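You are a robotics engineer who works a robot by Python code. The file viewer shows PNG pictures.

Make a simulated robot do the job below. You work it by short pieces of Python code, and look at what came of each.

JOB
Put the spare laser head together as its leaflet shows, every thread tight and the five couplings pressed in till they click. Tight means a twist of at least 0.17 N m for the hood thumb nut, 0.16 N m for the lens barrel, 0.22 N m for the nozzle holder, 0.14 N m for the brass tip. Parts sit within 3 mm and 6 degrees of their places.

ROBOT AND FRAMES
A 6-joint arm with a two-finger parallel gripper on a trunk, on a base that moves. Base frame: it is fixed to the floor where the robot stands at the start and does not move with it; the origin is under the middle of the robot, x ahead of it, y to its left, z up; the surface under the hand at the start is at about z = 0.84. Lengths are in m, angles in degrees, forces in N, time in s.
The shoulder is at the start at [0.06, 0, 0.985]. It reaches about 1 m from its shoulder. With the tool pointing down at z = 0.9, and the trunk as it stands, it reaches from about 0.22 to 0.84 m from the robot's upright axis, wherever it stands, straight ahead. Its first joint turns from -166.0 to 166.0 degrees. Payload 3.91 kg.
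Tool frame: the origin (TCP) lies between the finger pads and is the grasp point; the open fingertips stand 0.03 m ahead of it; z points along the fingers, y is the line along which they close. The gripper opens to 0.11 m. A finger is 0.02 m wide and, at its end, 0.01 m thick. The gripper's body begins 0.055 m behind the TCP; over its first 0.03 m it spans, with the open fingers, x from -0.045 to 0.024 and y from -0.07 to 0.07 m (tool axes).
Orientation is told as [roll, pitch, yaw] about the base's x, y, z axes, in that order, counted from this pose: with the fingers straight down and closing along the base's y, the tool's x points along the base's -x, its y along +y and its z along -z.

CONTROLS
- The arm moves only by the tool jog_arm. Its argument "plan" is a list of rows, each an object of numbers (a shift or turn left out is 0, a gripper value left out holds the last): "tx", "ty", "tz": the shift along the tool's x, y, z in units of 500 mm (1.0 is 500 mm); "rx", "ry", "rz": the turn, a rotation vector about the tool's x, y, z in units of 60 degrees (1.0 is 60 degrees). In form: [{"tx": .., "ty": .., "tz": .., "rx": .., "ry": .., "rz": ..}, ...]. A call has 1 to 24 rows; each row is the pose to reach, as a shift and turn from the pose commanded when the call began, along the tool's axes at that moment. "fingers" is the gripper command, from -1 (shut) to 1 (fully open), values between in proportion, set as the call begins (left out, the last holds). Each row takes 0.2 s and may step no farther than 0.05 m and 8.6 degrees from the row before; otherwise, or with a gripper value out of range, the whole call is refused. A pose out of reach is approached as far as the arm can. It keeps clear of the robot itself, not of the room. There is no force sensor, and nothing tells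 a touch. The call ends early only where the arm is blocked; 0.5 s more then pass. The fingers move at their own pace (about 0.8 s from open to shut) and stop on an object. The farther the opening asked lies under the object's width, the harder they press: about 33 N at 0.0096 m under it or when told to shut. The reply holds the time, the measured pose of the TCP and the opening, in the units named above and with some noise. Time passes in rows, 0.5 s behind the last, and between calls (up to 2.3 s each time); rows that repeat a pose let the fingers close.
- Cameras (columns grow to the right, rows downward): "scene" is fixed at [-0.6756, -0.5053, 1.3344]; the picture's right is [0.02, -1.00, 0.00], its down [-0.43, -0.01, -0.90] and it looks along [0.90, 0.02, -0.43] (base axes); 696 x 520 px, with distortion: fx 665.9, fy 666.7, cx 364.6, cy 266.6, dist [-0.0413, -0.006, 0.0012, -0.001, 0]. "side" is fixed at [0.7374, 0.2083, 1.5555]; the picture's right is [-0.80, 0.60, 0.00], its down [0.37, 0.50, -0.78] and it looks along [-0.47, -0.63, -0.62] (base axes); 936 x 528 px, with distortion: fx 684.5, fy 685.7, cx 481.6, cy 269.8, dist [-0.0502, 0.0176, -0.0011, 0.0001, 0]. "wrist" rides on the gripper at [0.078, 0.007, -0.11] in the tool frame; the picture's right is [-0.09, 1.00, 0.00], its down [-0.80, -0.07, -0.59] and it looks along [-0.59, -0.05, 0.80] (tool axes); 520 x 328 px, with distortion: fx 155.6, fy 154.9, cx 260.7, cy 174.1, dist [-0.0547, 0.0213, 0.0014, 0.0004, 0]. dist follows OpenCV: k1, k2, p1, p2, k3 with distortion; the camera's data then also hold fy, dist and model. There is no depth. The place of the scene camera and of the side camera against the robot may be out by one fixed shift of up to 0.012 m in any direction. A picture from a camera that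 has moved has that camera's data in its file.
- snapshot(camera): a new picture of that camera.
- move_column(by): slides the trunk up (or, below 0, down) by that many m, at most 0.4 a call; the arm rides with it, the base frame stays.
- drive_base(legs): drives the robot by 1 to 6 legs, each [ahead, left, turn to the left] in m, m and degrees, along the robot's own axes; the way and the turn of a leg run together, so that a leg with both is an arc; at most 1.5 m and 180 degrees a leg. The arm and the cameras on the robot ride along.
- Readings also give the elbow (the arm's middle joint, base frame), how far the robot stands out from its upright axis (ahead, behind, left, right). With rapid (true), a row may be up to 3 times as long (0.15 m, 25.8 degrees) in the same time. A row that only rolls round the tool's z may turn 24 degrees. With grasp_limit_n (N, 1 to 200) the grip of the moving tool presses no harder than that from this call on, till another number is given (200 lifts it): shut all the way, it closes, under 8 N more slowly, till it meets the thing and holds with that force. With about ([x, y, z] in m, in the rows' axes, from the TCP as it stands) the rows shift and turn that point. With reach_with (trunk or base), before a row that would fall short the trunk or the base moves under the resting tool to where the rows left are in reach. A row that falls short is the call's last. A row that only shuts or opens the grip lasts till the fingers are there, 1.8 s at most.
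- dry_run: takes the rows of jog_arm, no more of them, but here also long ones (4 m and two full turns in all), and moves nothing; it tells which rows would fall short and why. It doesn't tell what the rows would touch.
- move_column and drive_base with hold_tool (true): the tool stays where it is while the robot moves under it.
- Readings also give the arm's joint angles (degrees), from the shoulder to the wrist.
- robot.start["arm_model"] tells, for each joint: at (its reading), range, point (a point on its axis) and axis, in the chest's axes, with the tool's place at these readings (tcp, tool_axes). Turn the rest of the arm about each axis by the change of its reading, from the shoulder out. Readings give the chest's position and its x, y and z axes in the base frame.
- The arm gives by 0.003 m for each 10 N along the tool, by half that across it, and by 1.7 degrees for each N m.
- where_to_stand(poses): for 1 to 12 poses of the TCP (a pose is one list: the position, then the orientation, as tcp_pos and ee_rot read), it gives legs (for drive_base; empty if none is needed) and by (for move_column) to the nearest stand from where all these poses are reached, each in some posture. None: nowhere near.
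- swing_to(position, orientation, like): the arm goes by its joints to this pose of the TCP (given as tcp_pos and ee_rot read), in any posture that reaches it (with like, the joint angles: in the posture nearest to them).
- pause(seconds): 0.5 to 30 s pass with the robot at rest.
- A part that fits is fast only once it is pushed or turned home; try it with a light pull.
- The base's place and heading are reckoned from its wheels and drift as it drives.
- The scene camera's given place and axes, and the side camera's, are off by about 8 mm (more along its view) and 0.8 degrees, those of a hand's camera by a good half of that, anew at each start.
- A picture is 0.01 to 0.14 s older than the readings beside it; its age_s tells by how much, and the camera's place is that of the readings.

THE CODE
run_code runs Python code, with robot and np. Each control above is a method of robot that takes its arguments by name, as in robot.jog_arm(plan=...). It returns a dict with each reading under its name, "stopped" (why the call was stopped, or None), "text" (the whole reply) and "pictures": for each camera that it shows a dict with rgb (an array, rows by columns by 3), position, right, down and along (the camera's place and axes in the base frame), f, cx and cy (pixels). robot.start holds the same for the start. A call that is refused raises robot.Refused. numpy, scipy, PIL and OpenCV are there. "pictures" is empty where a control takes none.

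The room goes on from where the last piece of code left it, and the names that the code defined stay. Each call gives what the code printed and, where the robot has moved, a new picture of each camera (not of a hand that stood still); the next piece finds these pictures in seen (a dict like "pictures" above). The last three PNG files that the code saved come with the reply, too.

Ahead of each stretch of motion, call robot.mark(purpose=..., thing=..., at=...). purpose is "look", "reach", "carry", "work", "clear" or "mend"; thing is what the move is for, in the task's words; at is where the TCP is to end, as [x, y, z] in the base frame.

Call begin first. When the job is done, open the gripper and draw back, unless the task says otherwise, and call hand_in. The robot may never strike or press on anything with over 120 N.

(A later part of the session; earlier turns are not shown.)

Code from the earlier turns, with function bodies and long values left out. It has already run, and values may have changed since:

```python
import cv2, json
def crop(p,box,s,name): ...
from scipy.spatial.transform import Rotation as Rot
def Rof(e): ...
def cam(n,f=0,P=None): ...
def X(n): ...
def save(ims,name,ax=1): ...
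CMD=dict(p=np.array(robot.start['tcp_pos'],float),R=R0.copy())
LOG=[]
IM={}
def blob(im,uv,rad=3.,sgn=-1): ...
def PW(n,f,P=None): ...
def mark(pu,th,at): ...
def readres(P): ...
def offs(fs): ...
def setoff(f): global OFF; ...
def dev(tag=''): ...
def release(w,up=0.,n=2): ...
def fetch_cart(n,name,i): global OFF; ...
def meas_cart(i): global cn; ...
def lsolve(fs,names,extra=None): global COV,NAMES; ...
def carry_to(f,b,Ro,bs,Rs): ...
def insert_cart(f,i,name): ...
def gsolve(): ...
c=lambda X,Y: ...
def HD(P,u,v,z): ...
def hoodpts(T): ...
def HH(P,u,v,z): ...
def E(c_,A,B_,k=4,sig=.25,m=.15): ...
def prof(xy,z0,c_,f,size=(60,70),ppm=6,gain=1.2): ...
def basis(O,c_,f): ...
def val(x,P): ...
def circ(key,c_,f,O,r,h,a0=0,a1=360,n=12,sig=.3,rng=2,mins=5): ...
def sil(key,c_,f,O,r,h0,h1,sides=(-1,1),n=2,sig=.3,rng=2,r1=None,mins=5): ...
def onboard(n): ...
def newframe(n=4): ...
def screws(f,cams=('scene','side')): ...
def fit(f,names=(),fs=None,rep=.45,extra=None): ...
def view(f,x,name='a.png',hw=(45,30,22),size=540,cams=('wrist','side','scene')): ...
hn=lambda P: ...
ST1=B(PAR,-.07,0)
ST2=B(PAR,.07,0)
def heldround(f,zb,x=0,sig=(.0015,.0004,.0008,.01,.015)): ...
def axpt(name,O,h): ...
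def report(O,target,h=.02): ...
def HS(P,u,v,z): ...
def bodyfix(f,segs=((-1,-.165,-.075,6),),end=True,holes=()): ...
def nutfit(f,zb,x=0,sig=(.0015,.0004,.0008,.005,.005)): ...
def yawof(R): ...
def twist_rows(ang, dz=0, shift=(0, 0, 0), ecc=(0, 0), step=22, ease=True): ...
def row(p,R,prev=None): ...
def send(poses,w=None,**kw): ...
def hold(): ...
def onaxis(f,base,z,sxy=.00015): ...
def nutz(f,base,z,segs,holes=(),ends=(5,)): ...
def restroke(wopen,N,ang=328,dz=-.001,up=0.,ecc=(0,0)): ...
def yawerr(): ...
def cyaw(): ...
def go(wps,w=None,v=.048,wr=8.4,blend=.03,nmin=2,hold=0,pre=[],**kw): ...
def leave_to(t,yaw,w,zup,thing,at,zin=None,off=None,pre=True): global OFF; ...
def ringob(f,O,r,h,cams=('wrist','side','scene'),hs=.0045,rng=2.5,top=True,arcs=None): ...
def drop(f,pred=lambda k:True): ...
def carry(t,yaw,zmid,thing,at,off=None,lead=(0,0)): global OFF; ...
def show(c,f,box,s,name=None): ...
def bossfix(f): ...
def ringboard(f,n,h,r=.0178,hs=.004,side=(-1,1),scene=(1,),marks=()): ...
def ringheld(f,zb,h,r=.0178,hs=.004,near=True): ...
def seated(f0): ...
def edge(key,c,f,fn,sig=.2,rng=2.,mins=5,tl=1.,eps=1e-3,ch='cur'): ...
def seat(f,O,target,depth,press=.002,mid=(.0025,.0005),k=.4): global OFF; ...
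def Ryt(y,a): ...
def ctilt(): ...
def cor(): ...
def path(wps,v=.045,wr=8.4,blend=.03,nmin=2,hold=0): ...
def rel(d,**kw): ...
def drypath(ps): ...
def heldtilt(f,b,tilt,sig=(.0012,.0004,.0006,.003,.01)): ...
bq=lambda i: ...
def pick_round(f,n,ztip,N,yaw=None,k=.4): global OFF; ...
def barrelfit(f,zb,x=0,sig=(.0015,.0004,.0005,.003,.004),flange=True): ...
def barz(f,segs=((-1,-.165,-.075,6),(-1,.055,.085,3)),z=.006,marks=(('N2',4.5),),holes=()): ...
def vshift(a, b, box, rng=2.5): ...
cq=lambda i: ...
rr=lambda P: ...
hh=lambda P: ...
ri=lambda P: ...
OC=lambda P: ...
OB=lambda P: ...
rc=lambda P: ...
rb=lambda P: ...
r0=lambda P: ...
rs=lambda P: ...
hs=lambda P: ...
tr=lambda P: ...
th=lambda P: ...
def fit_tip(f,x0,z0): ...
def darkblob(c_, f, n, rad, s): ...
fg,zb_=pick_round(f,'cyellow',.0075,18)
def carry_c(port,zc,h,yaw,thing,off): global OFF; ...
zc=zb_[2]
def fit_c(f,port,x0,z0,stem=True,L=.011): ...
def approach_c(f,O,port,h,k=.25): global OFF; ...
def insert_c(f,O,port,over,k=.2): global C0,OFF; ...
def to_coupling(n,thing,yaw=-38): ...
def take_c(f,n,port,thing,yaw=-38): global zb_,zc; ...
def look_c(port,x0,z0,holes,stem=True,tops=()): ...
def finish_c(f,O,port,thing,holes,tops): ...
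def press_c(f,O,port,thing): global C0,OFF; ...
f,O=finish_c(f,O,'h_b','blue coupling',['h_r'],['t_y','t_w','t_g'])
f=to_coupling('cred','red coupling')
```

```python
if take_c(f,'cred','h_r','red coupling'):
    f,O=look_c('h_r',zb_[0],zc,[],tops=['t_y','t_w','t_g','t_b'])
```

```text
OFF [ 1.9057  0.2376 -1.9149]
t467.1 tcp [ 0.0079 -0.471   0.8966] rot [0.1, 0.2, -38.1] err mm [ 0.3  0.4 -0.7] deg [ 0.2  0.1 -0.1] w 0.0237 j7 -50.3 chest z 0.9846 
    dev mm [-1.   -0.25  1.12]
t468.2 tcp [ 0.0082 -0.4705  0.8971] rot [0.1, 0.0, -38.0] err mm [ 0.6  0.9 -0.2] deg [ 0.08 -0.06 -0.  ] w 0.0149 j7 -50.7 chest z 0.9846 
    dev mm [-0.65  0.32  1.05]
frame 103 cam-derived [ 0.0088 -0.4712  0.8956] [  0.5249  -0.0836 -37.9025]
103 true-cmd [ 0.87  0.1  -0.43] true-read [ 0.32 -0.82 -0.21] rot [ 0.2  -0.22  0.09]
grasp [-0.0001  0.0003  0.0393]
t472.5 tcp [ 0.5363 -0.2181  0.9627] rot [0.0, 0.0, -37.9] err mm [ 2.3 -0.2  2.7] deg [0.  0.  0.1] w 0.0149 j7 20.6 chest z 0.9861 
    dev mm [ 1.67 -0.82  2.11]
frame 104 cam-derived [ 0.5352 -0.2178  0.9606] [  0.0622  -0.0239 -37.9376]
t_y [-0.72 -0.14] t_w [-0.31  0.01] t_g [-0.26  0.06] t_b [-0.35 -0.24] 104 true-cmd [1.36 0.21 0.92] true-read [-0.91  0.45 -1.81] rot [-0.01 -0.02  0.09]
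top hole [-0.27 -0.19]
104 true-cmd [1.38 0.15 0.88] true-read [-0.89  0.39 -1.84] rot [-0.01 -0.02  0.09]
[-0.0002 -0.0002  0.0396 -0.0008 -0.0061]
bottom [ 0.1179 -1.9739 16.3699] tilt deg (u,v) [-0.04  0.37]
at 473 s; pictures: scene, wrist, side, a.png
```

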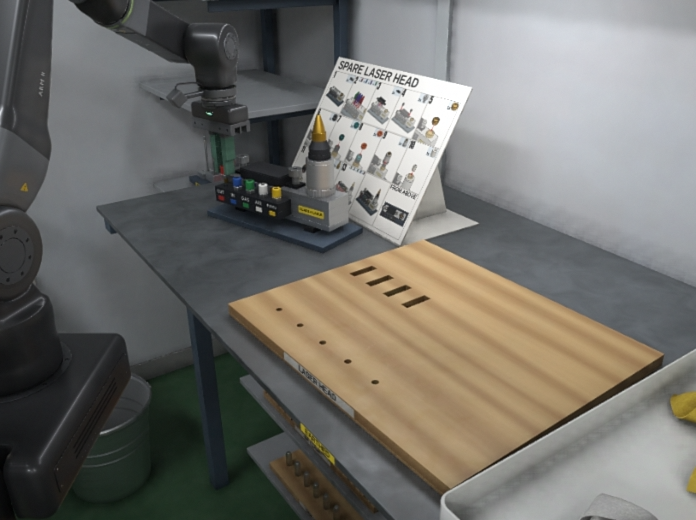

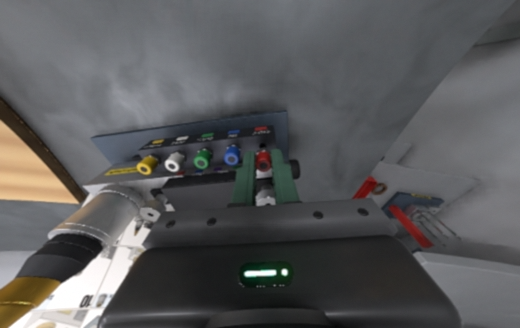

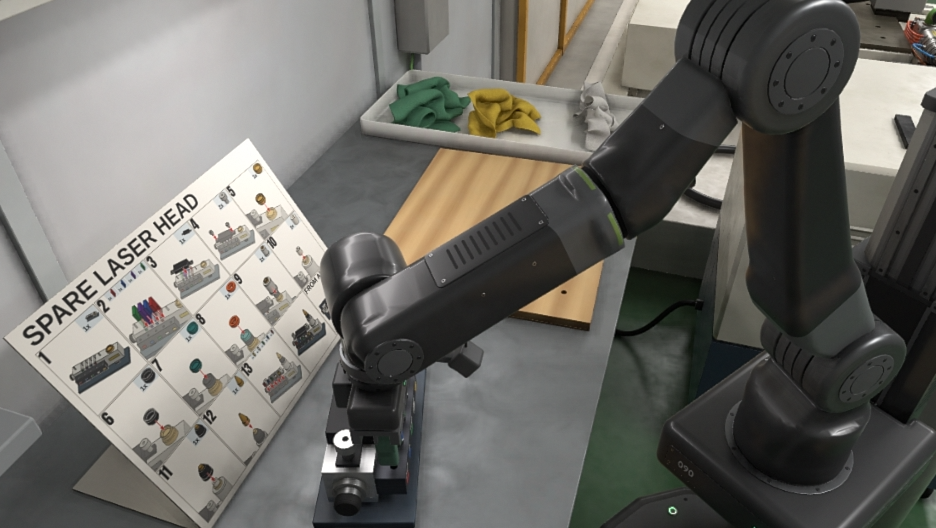

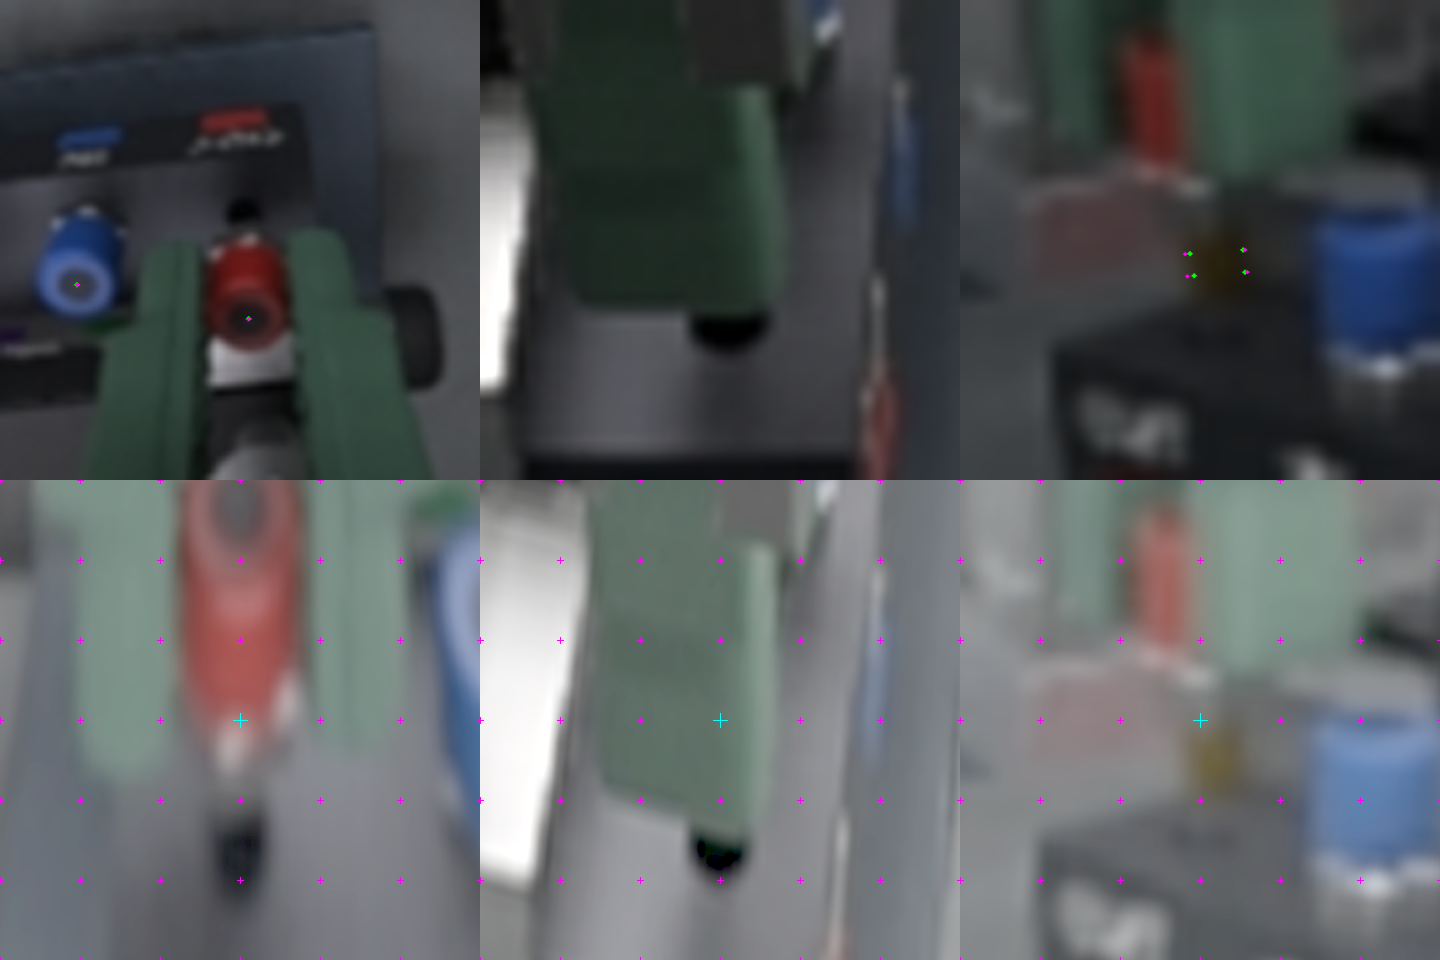

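```python
f,O=finish_c(f,O,'h_r','red coupling',[],['t_y','t_w','t_g','t_b'])
```

```text
OFF [1.3812 0.1517 0.881 ]
t473.4 tcp [ 0.5339 -0.2157  0.9566] rot [0.0, 0.0, -37.9] err mm [1.1 1.2 0.5] deg [0.  0.  0.1] w 0.0149 j7 20.6 chest z 0.9861 
    dev mm [-0.07  0.57 -1.03]
frame 105 cam-derived [ 0.5338 -0.2167  0.9551] [  0.1478   0.0224 -37.9429]
t_y [-0.19 -0.06] t_w [0.07 0.05] t_g [0.  0.1] t_b [ 0.05 -0.26] 105 true-cmd [ 0.94  0.3  -0.31] true-read [-0.16 -0.95 -0.78] rot [ 0.03 -0.02  0.1 ]
top hole [-0.31 -0.18]
105 true-cmd [ 0.96  0.25 -0.33] true-read [-0.14 -0.99 -0.81] rot [ 0.03 -0.02  0.09]
[-0.0003 -0.0002  0.0398 -0.0016 -0.0044]
bottom [-0.0153 -0.0969 11.0751] tilt deg (u,v) [-0.12  0.26]
OFF [ 0.9564  0.2528 -0.3337]
t474.4 tcp [ 0.5314 -0.2155  0.9523] rot [0.1, -0.2, -38.0] err mm [-1.6  1.5  2.7] deg [-0.04 -0.22  0.  ] w 0.0146 j7 20.6 chest z 0.9862 
    dev mm [-1.75  0.78  1.9 ]
t476.0 tcp [ 0.5332 -0.2155  0.945 ] rot [0.1, -0.1, -38.0] err mm [ 0.2  1.5 -2.6] deg [ 0.02 -0.14  0.  ] w 0.0146 j7 20.6 chest z 0.985 
    dev mm [-0.24  0.89 -2.92]
frame 106 cam-derived [ 0.5341 -0.2163  0.9435] [  0.2053  -0.0637 -38.001 ]
t_y [-0.64  0.14] t_w [-0.    0.37] t_g [0.18 0.69] t_b [-0.21 -0.02] 106 true-cmd [ 0.52  0.54 -3.3 ] true-read [ 0.3  -0.95 -0.68] rot [ 0.02 -0.13  0.04]
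top hole [-0.33 -0.1 ]
106 true-cmd [ 0.52  0.54 -3.3 ] true-read [ 0.3  -0.95 -0.68] rot [ 0.02 -0.13  0.04]
[-0.0001 -0.0002  0.0396 -0.0028 -0.0006]
bottom [ 0.1086  0.3683 -0.1902] tilt deg (u,v) [-0.25  0.14]
at 476 s; pictures: scene, wrist, side, a.png
```

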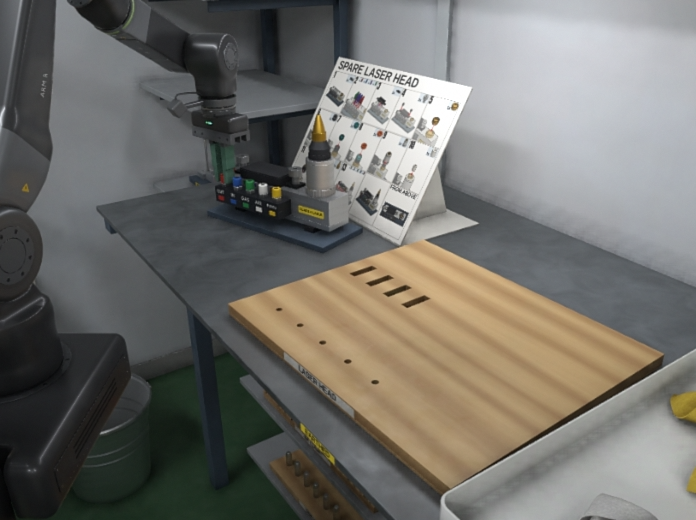

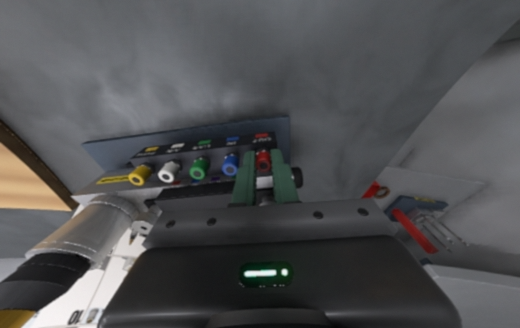

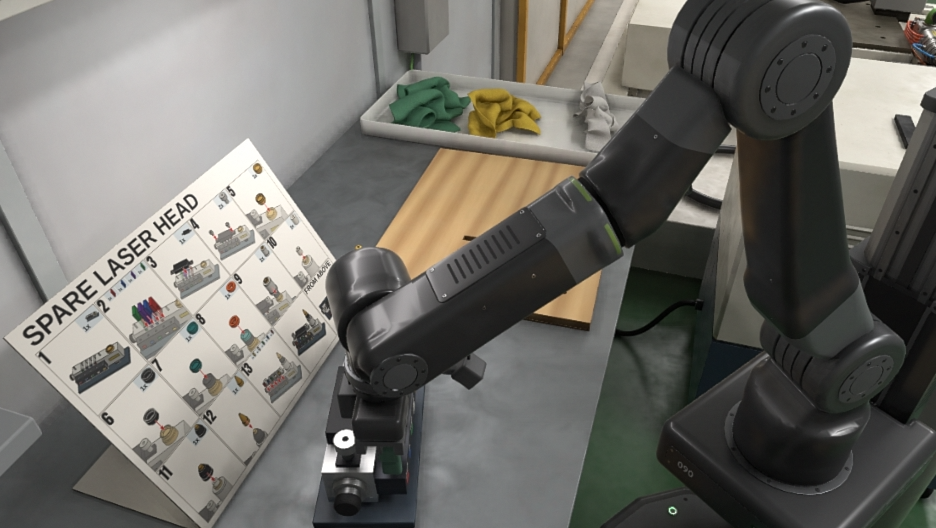

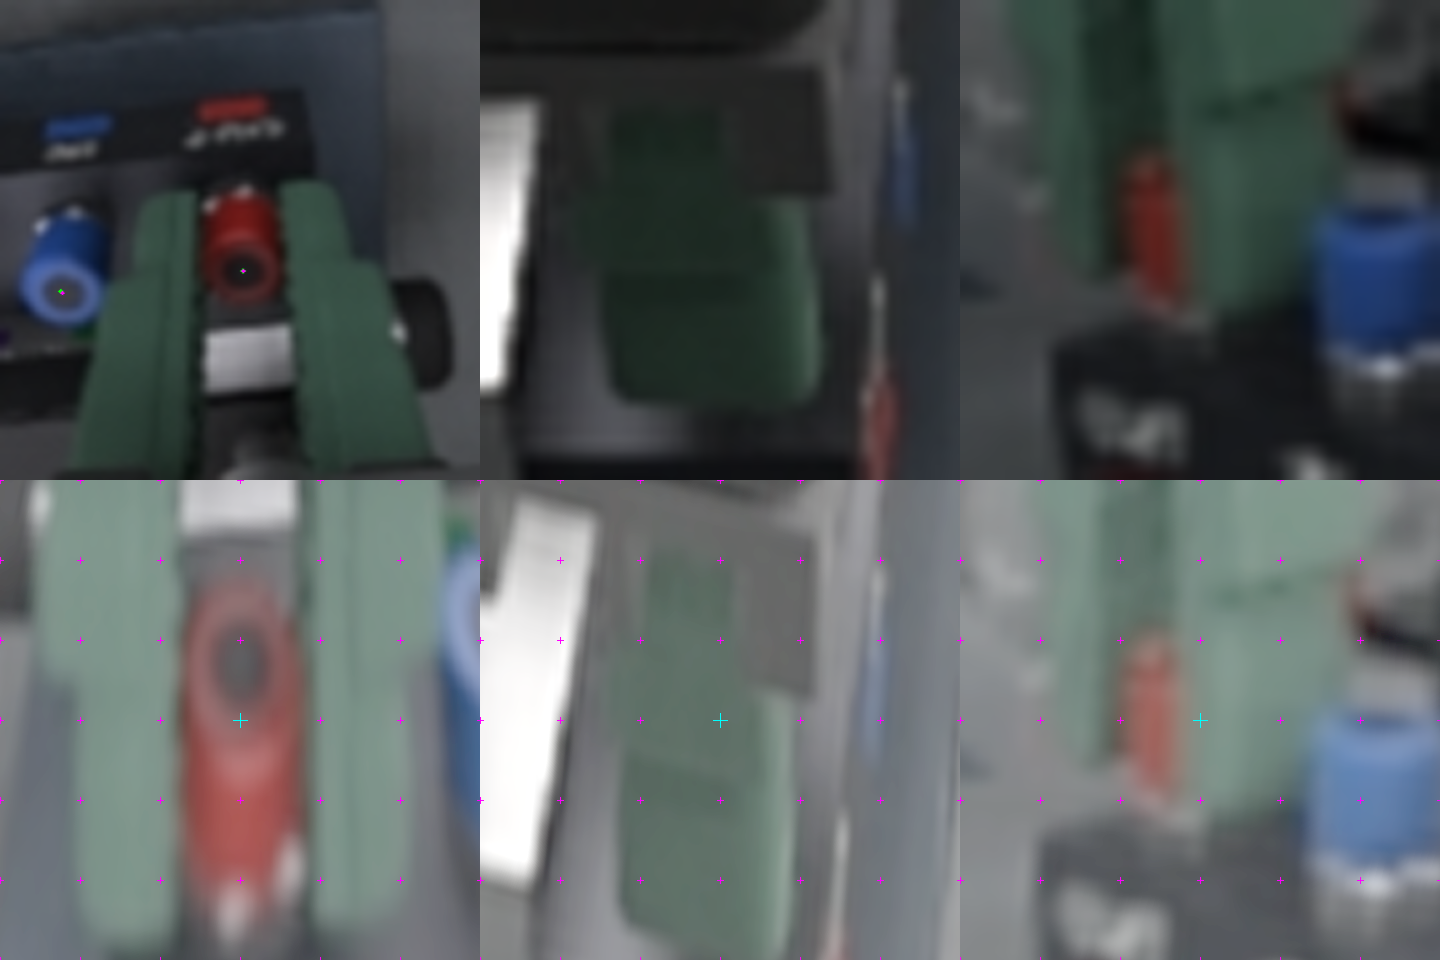

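```python
for l in LOG:
    r=l['r']; p=np.array(r['tcp_pos'])
    for nm,S in(('N1',ST1),('N2',ST2)):
        if np.linalg.norm(p[:2]-np.array(S)[:2])<.006 and p[2]<1.0:
            e=Rot.from_matrix(Rof(r['ee_rot'])@l['cR'].T).as_rotvec(degrees=True)
            print(nm,round(r['clock'],1),'z %.4f'%p[2],'lag %.2f'%e[2],'w',r['gripper_width'],'j7',r['joint angles'][6])
```

```text
N1 77.9 z 0.9897 lag -0.10 w 0.0223 j7 -163.2
N1 78.9 z 0.9809 lag -0.10 w 0.0223 j7 -162.8
N1 82.5 z 0.9768 lag -0.20 w 0.0223 j7 162.2
N1 86.5 z 0.9780 lag 0.20 w 0.0364 j7 -163.1
N1 89.9 z 0.9764 lag -0.20 w 0.0234 j7 17.2
N1 91.9 z 0.9756 lag -0.10 w 0.0227 j7 165.3
N1 96.0 z 0.9735 lag 0.20 w 0.0366 j7 -163.2
N1 100.8 z 0.9724 lag -0.00 w 0.0238 j7 164.9
N1 105.5 z 0.9752 lag -0.10 w 0.0359 j7 -162.9
N1 110.2 z 0.9741 lag -0.10 w 0.0241 j7 165.0
N1 114.2 z 0.9750 lag 0.10 w 0.0361 j7 -163.0
N1 118.8 z 0.9741 lag 0.30 w 0.0242 j7 164.6
N1 121.5 z 0.9755 lag 0.30 w 0.036 j7 -15.3
N1 123.7 z 0.9755 lag 0.30 w 0.0244 j7 25.0
N1 124.8 z 0.9749 lag 0.70 w 0.0244 j7 64.3
N1 126.0 z 0.9742 lag 0.50 w 0.0228 j7 94.6
N1 126.6 z 0.9742 lag 0.60 w 0.0232 j7 101.4
N1 127.3 z 0.9731 lag 0.40 w 0.0237 j7 108.9
N1 127.8 z 0.9754 lag 0.40 w 0.0242 j7 115.8
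N1 128.3 z 0.9746 lag 0.20 w 0.0239 j7 123.1
N2 141.9 z 0.9876 lag -0.10 w 0.0242 j7 -156.7
N2 142.9 z 0.9826 lag -0.10 w 0.0242 j7 -156.9
N2 146.7 z 0.9791 lag -0.20 w 0.0237 j7 166.3
N2 150.7 z 0.9790 lag 0.40 w 0.0364 j7 -162.4
N2 155.1 z 0.9770 lag 0.10 w 0.024 j7 165.8
N2 159.0 z 0.9784 lag 0.20 w 0.036 j7 -162.1
N2 163.4 z 0.9774 lag -0.10 w 0.0228 j7 165.9
N2 167.5 z 0.9760 lag 0.10 w 0.0364 j7 -162.2
N2 172.0 z 0.9760 lag -0.30 w 0.0228 j7 166.1
N2 176.2 z 0.9760 lag -0.30 w 0.0357 j7 -161.9
N2 180.6 z 0.9737 lag 0.10 w 0.0229 j7 166.0
N2 184.7 z 0.9758 lag 0.40 w 0.0358 j7 -162.4
N2 188.4 z 0.9741 lag 0.20 w 0.0236 j7 72.8
N2 189.7 z 0.9735 lag 0.60 w 0.0241 j7 112.5
at 476 s; pictures: none, as the robot has not moved
```

```python
end=np.array([.36,-.10,1.06]); p0=CMD['p'].copy()
mark('clear','red coupling',end)
ps=hold()+path([(np.r_[p0[:2],1.025],cyaw()),(end,cyaw())],.048,8.4,.03,2,0)
k=next(i for i,(p,R) in enumerate(ps) if p[2]>.985)+1
print([np.round(p,3) for p,R in ps],k)
send(ps[:k],.024); send(ps[k:],.10)
f=newframe(8)
ims=[]
for n in ['t_y','t_w','t_g','t_b','t_r']:
    out=[]
    for c_,rad in(('side',3.3),('wrist',2.2)):
        try:
            u0=cam(c_,f).proj(PW(n,f)); u1=cam(c_,f).proj(PW(n,f)+[0,0,.001]); g=IM[f][c_]['rgb'].max(2,keepdims=True); u=blob(g,u0,rad); d=u1-u0
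            out.append('%s dz %.2f mm'%(c_,(u-u0)@d/(d@d)))
        except Exception as e: out.append(c_+' -')
    print(n,out)
crop(IM[f]['side'],(290,230,450,528),4,'a.png'); crop(IM[f]['scene'],(190,100,380,260),6,'b.png')
```

```text
[array([ 0.533, -0.217,  0.948]), array([ 0.533, -0.217,  0.968]), array([ 0.532, -0.216,  1.007]), array([ 0.502, -0.196,  1.031]), array([ 0.465, -0.171,  1.039]), array([ 0.427, -0.146,  1.046]), array([ 0.39 , -0.12 ,  1.054]), array([ 0.367, -0.105,  1.058]), array([ 0.36, -0.1 ,  1.06])] 3
t477.6 tcp [ 0.5285 -0.2156  1.0086] rot [0.1, -0.1, -38.0] err mm [-3.3  0.6  1.5] deg [ 0.02 -0.14  0.  ] w 0.0234 j7 20.6 chest z 0.9835 
t479.8 tcp [ 0.3596 -0.0976  1.0604] rot [-0.3, -0.1, -38.0] err mm [-0.4  2.4  0.4] deg [-0.3   0.11 -0.  ] w 0.0997 j7 32.0 chest z 0.9858 
frame 107 cam-derived [ 0.3593 -0.0986  1.0594] [  0.0018   0.0251 -37.9829]
t_y ['side dz 0.57 mm', 'wrist dz -1.68 mm']
t_w ['side dz 0.21 mm', 'wrist dz 1.49 mm']
t_g ['side dz 0.31 mm', 'wrist dz -0.35 mm']
t_b ['side dz 0.67 mm', 'wrist dz 7.62 mm']
t_r ['side dz 0.50 mm', 'wrist dz -2.26 mm']
at 480 s; pictures: scene, wrist, side, a.png, b.png
```

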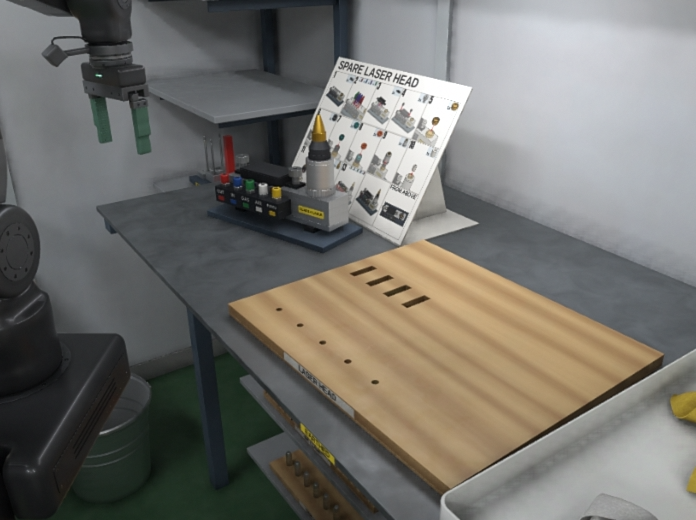

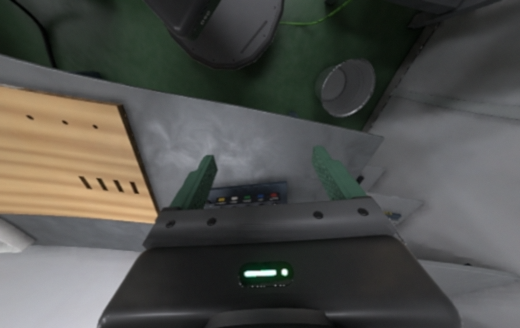

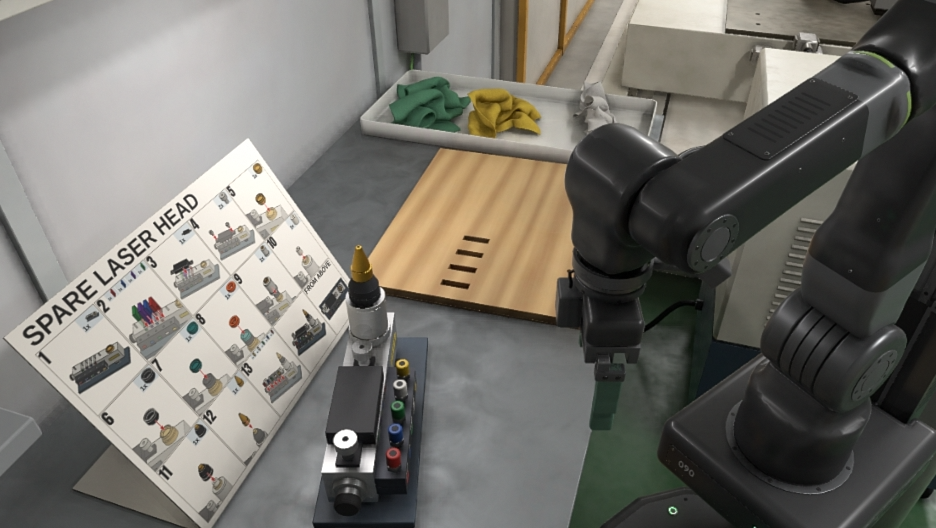

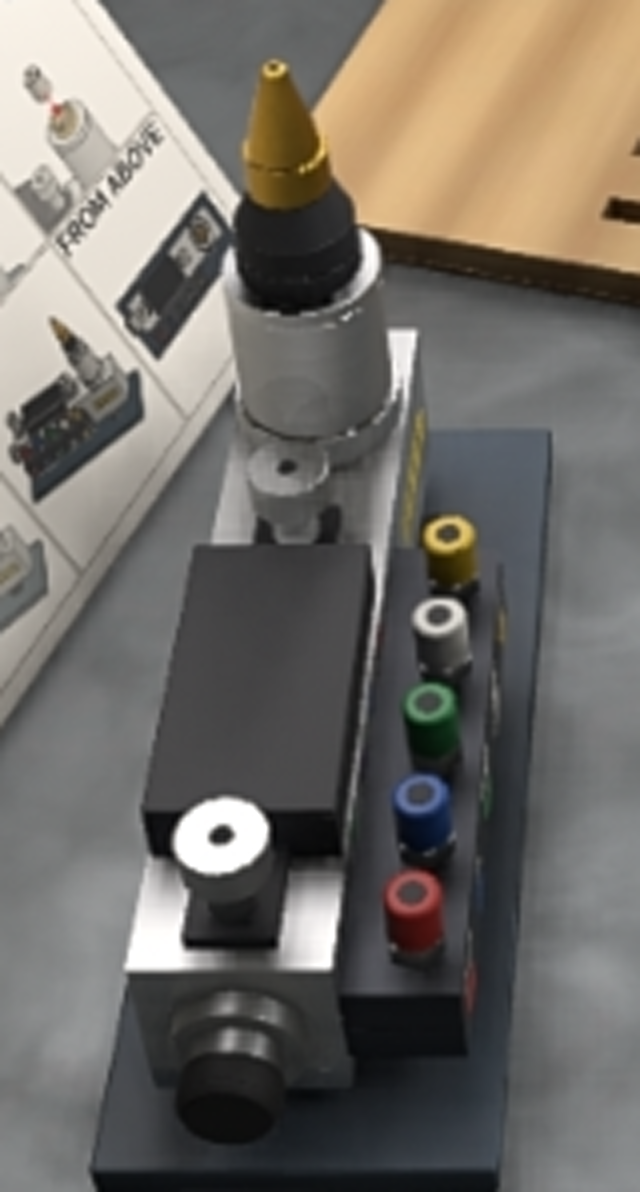

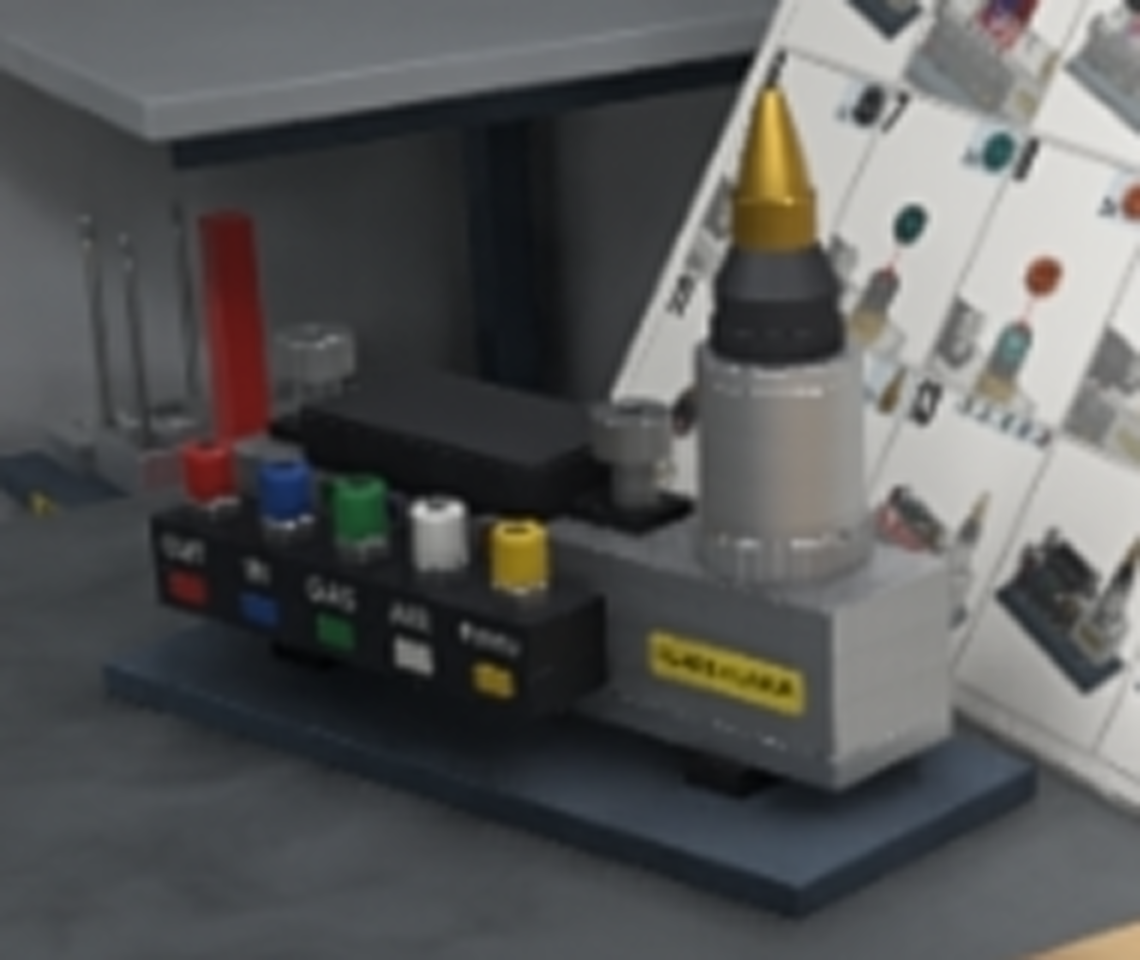

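```python
out=[]
for c_ in('scene','side'):
    a=IM[0][c_]['rgb'].astype(np.float32); b=IM[f][c_]['rgb'].astype(np.float32); b*=np.median(a/(b+1e-3),axis=(0,1))
    d=np.clip(np.abs(cv2.GaussianBlur(a-b,(0,0),.8)).max(2)*5,0,255).astype(np.uint8); out.append(cv2.resize(np.dstack([d]*3),(int(d.shape[1]*520/d.shape[0]),520)))
save(out,'a.png')
save([IM[0]['scene']['rgb'],cv2.resize(IM[0]['side']['rgb'],(921,520))],'b.png')
```

```text
at 480 s; pictures: a.png, b.png
```

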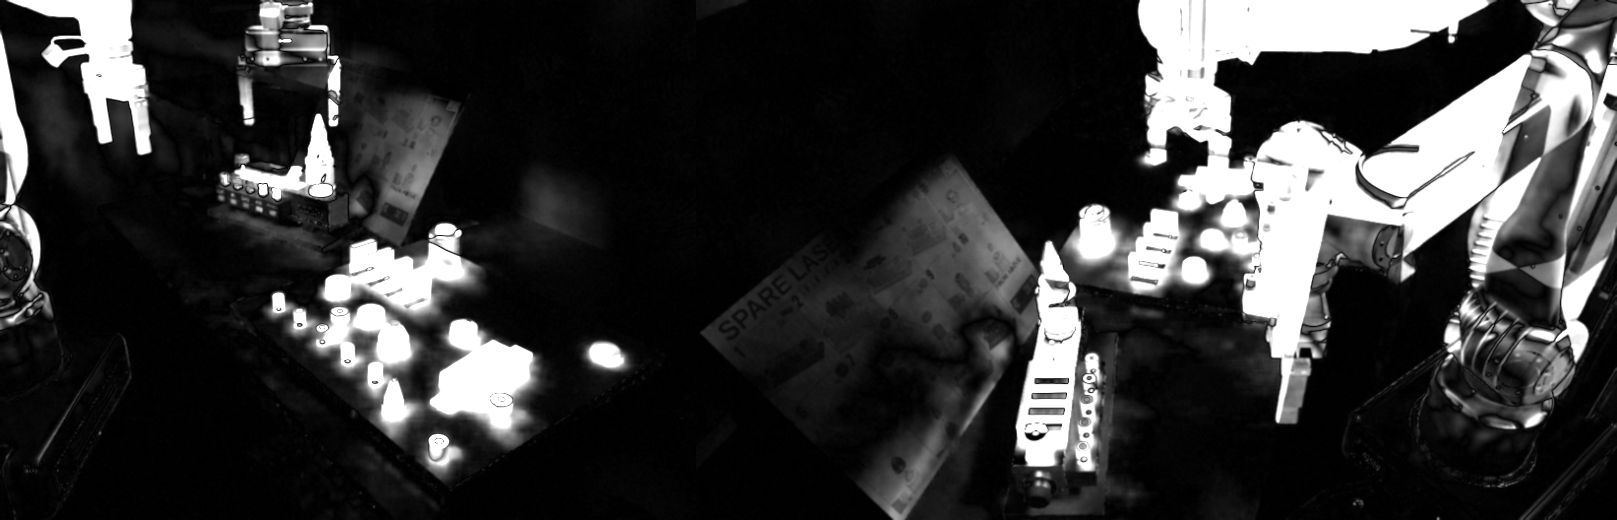

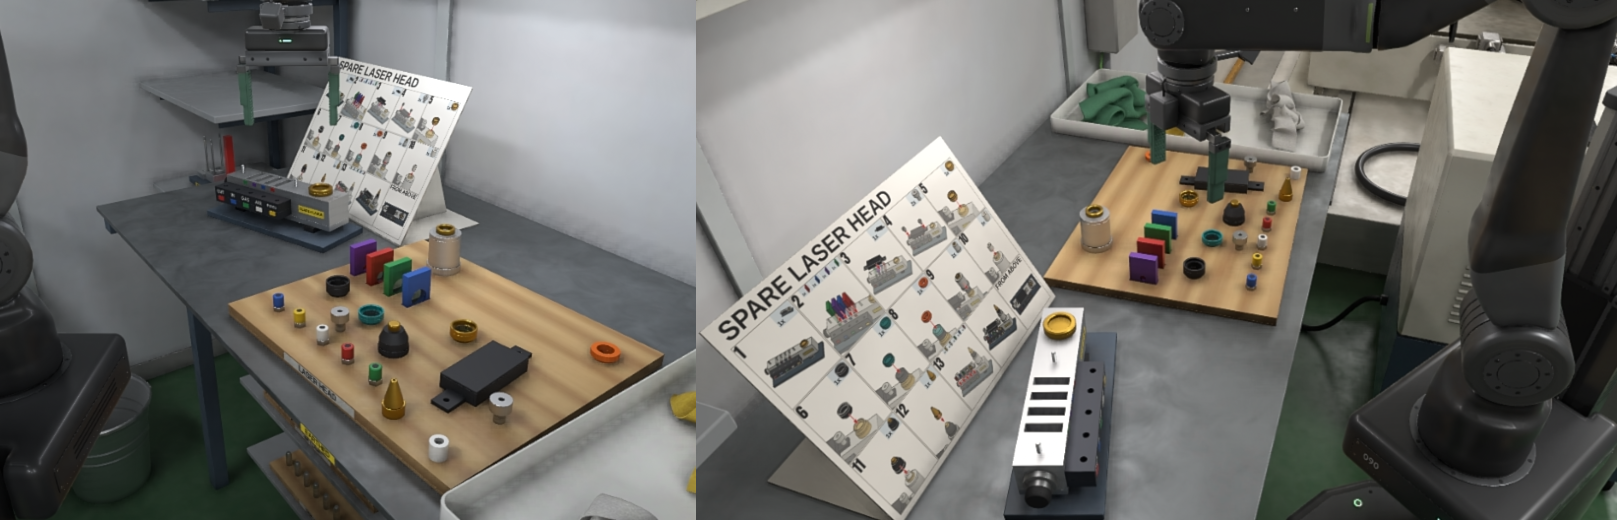

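Request:
hand_in()

```text
Handed in.
```

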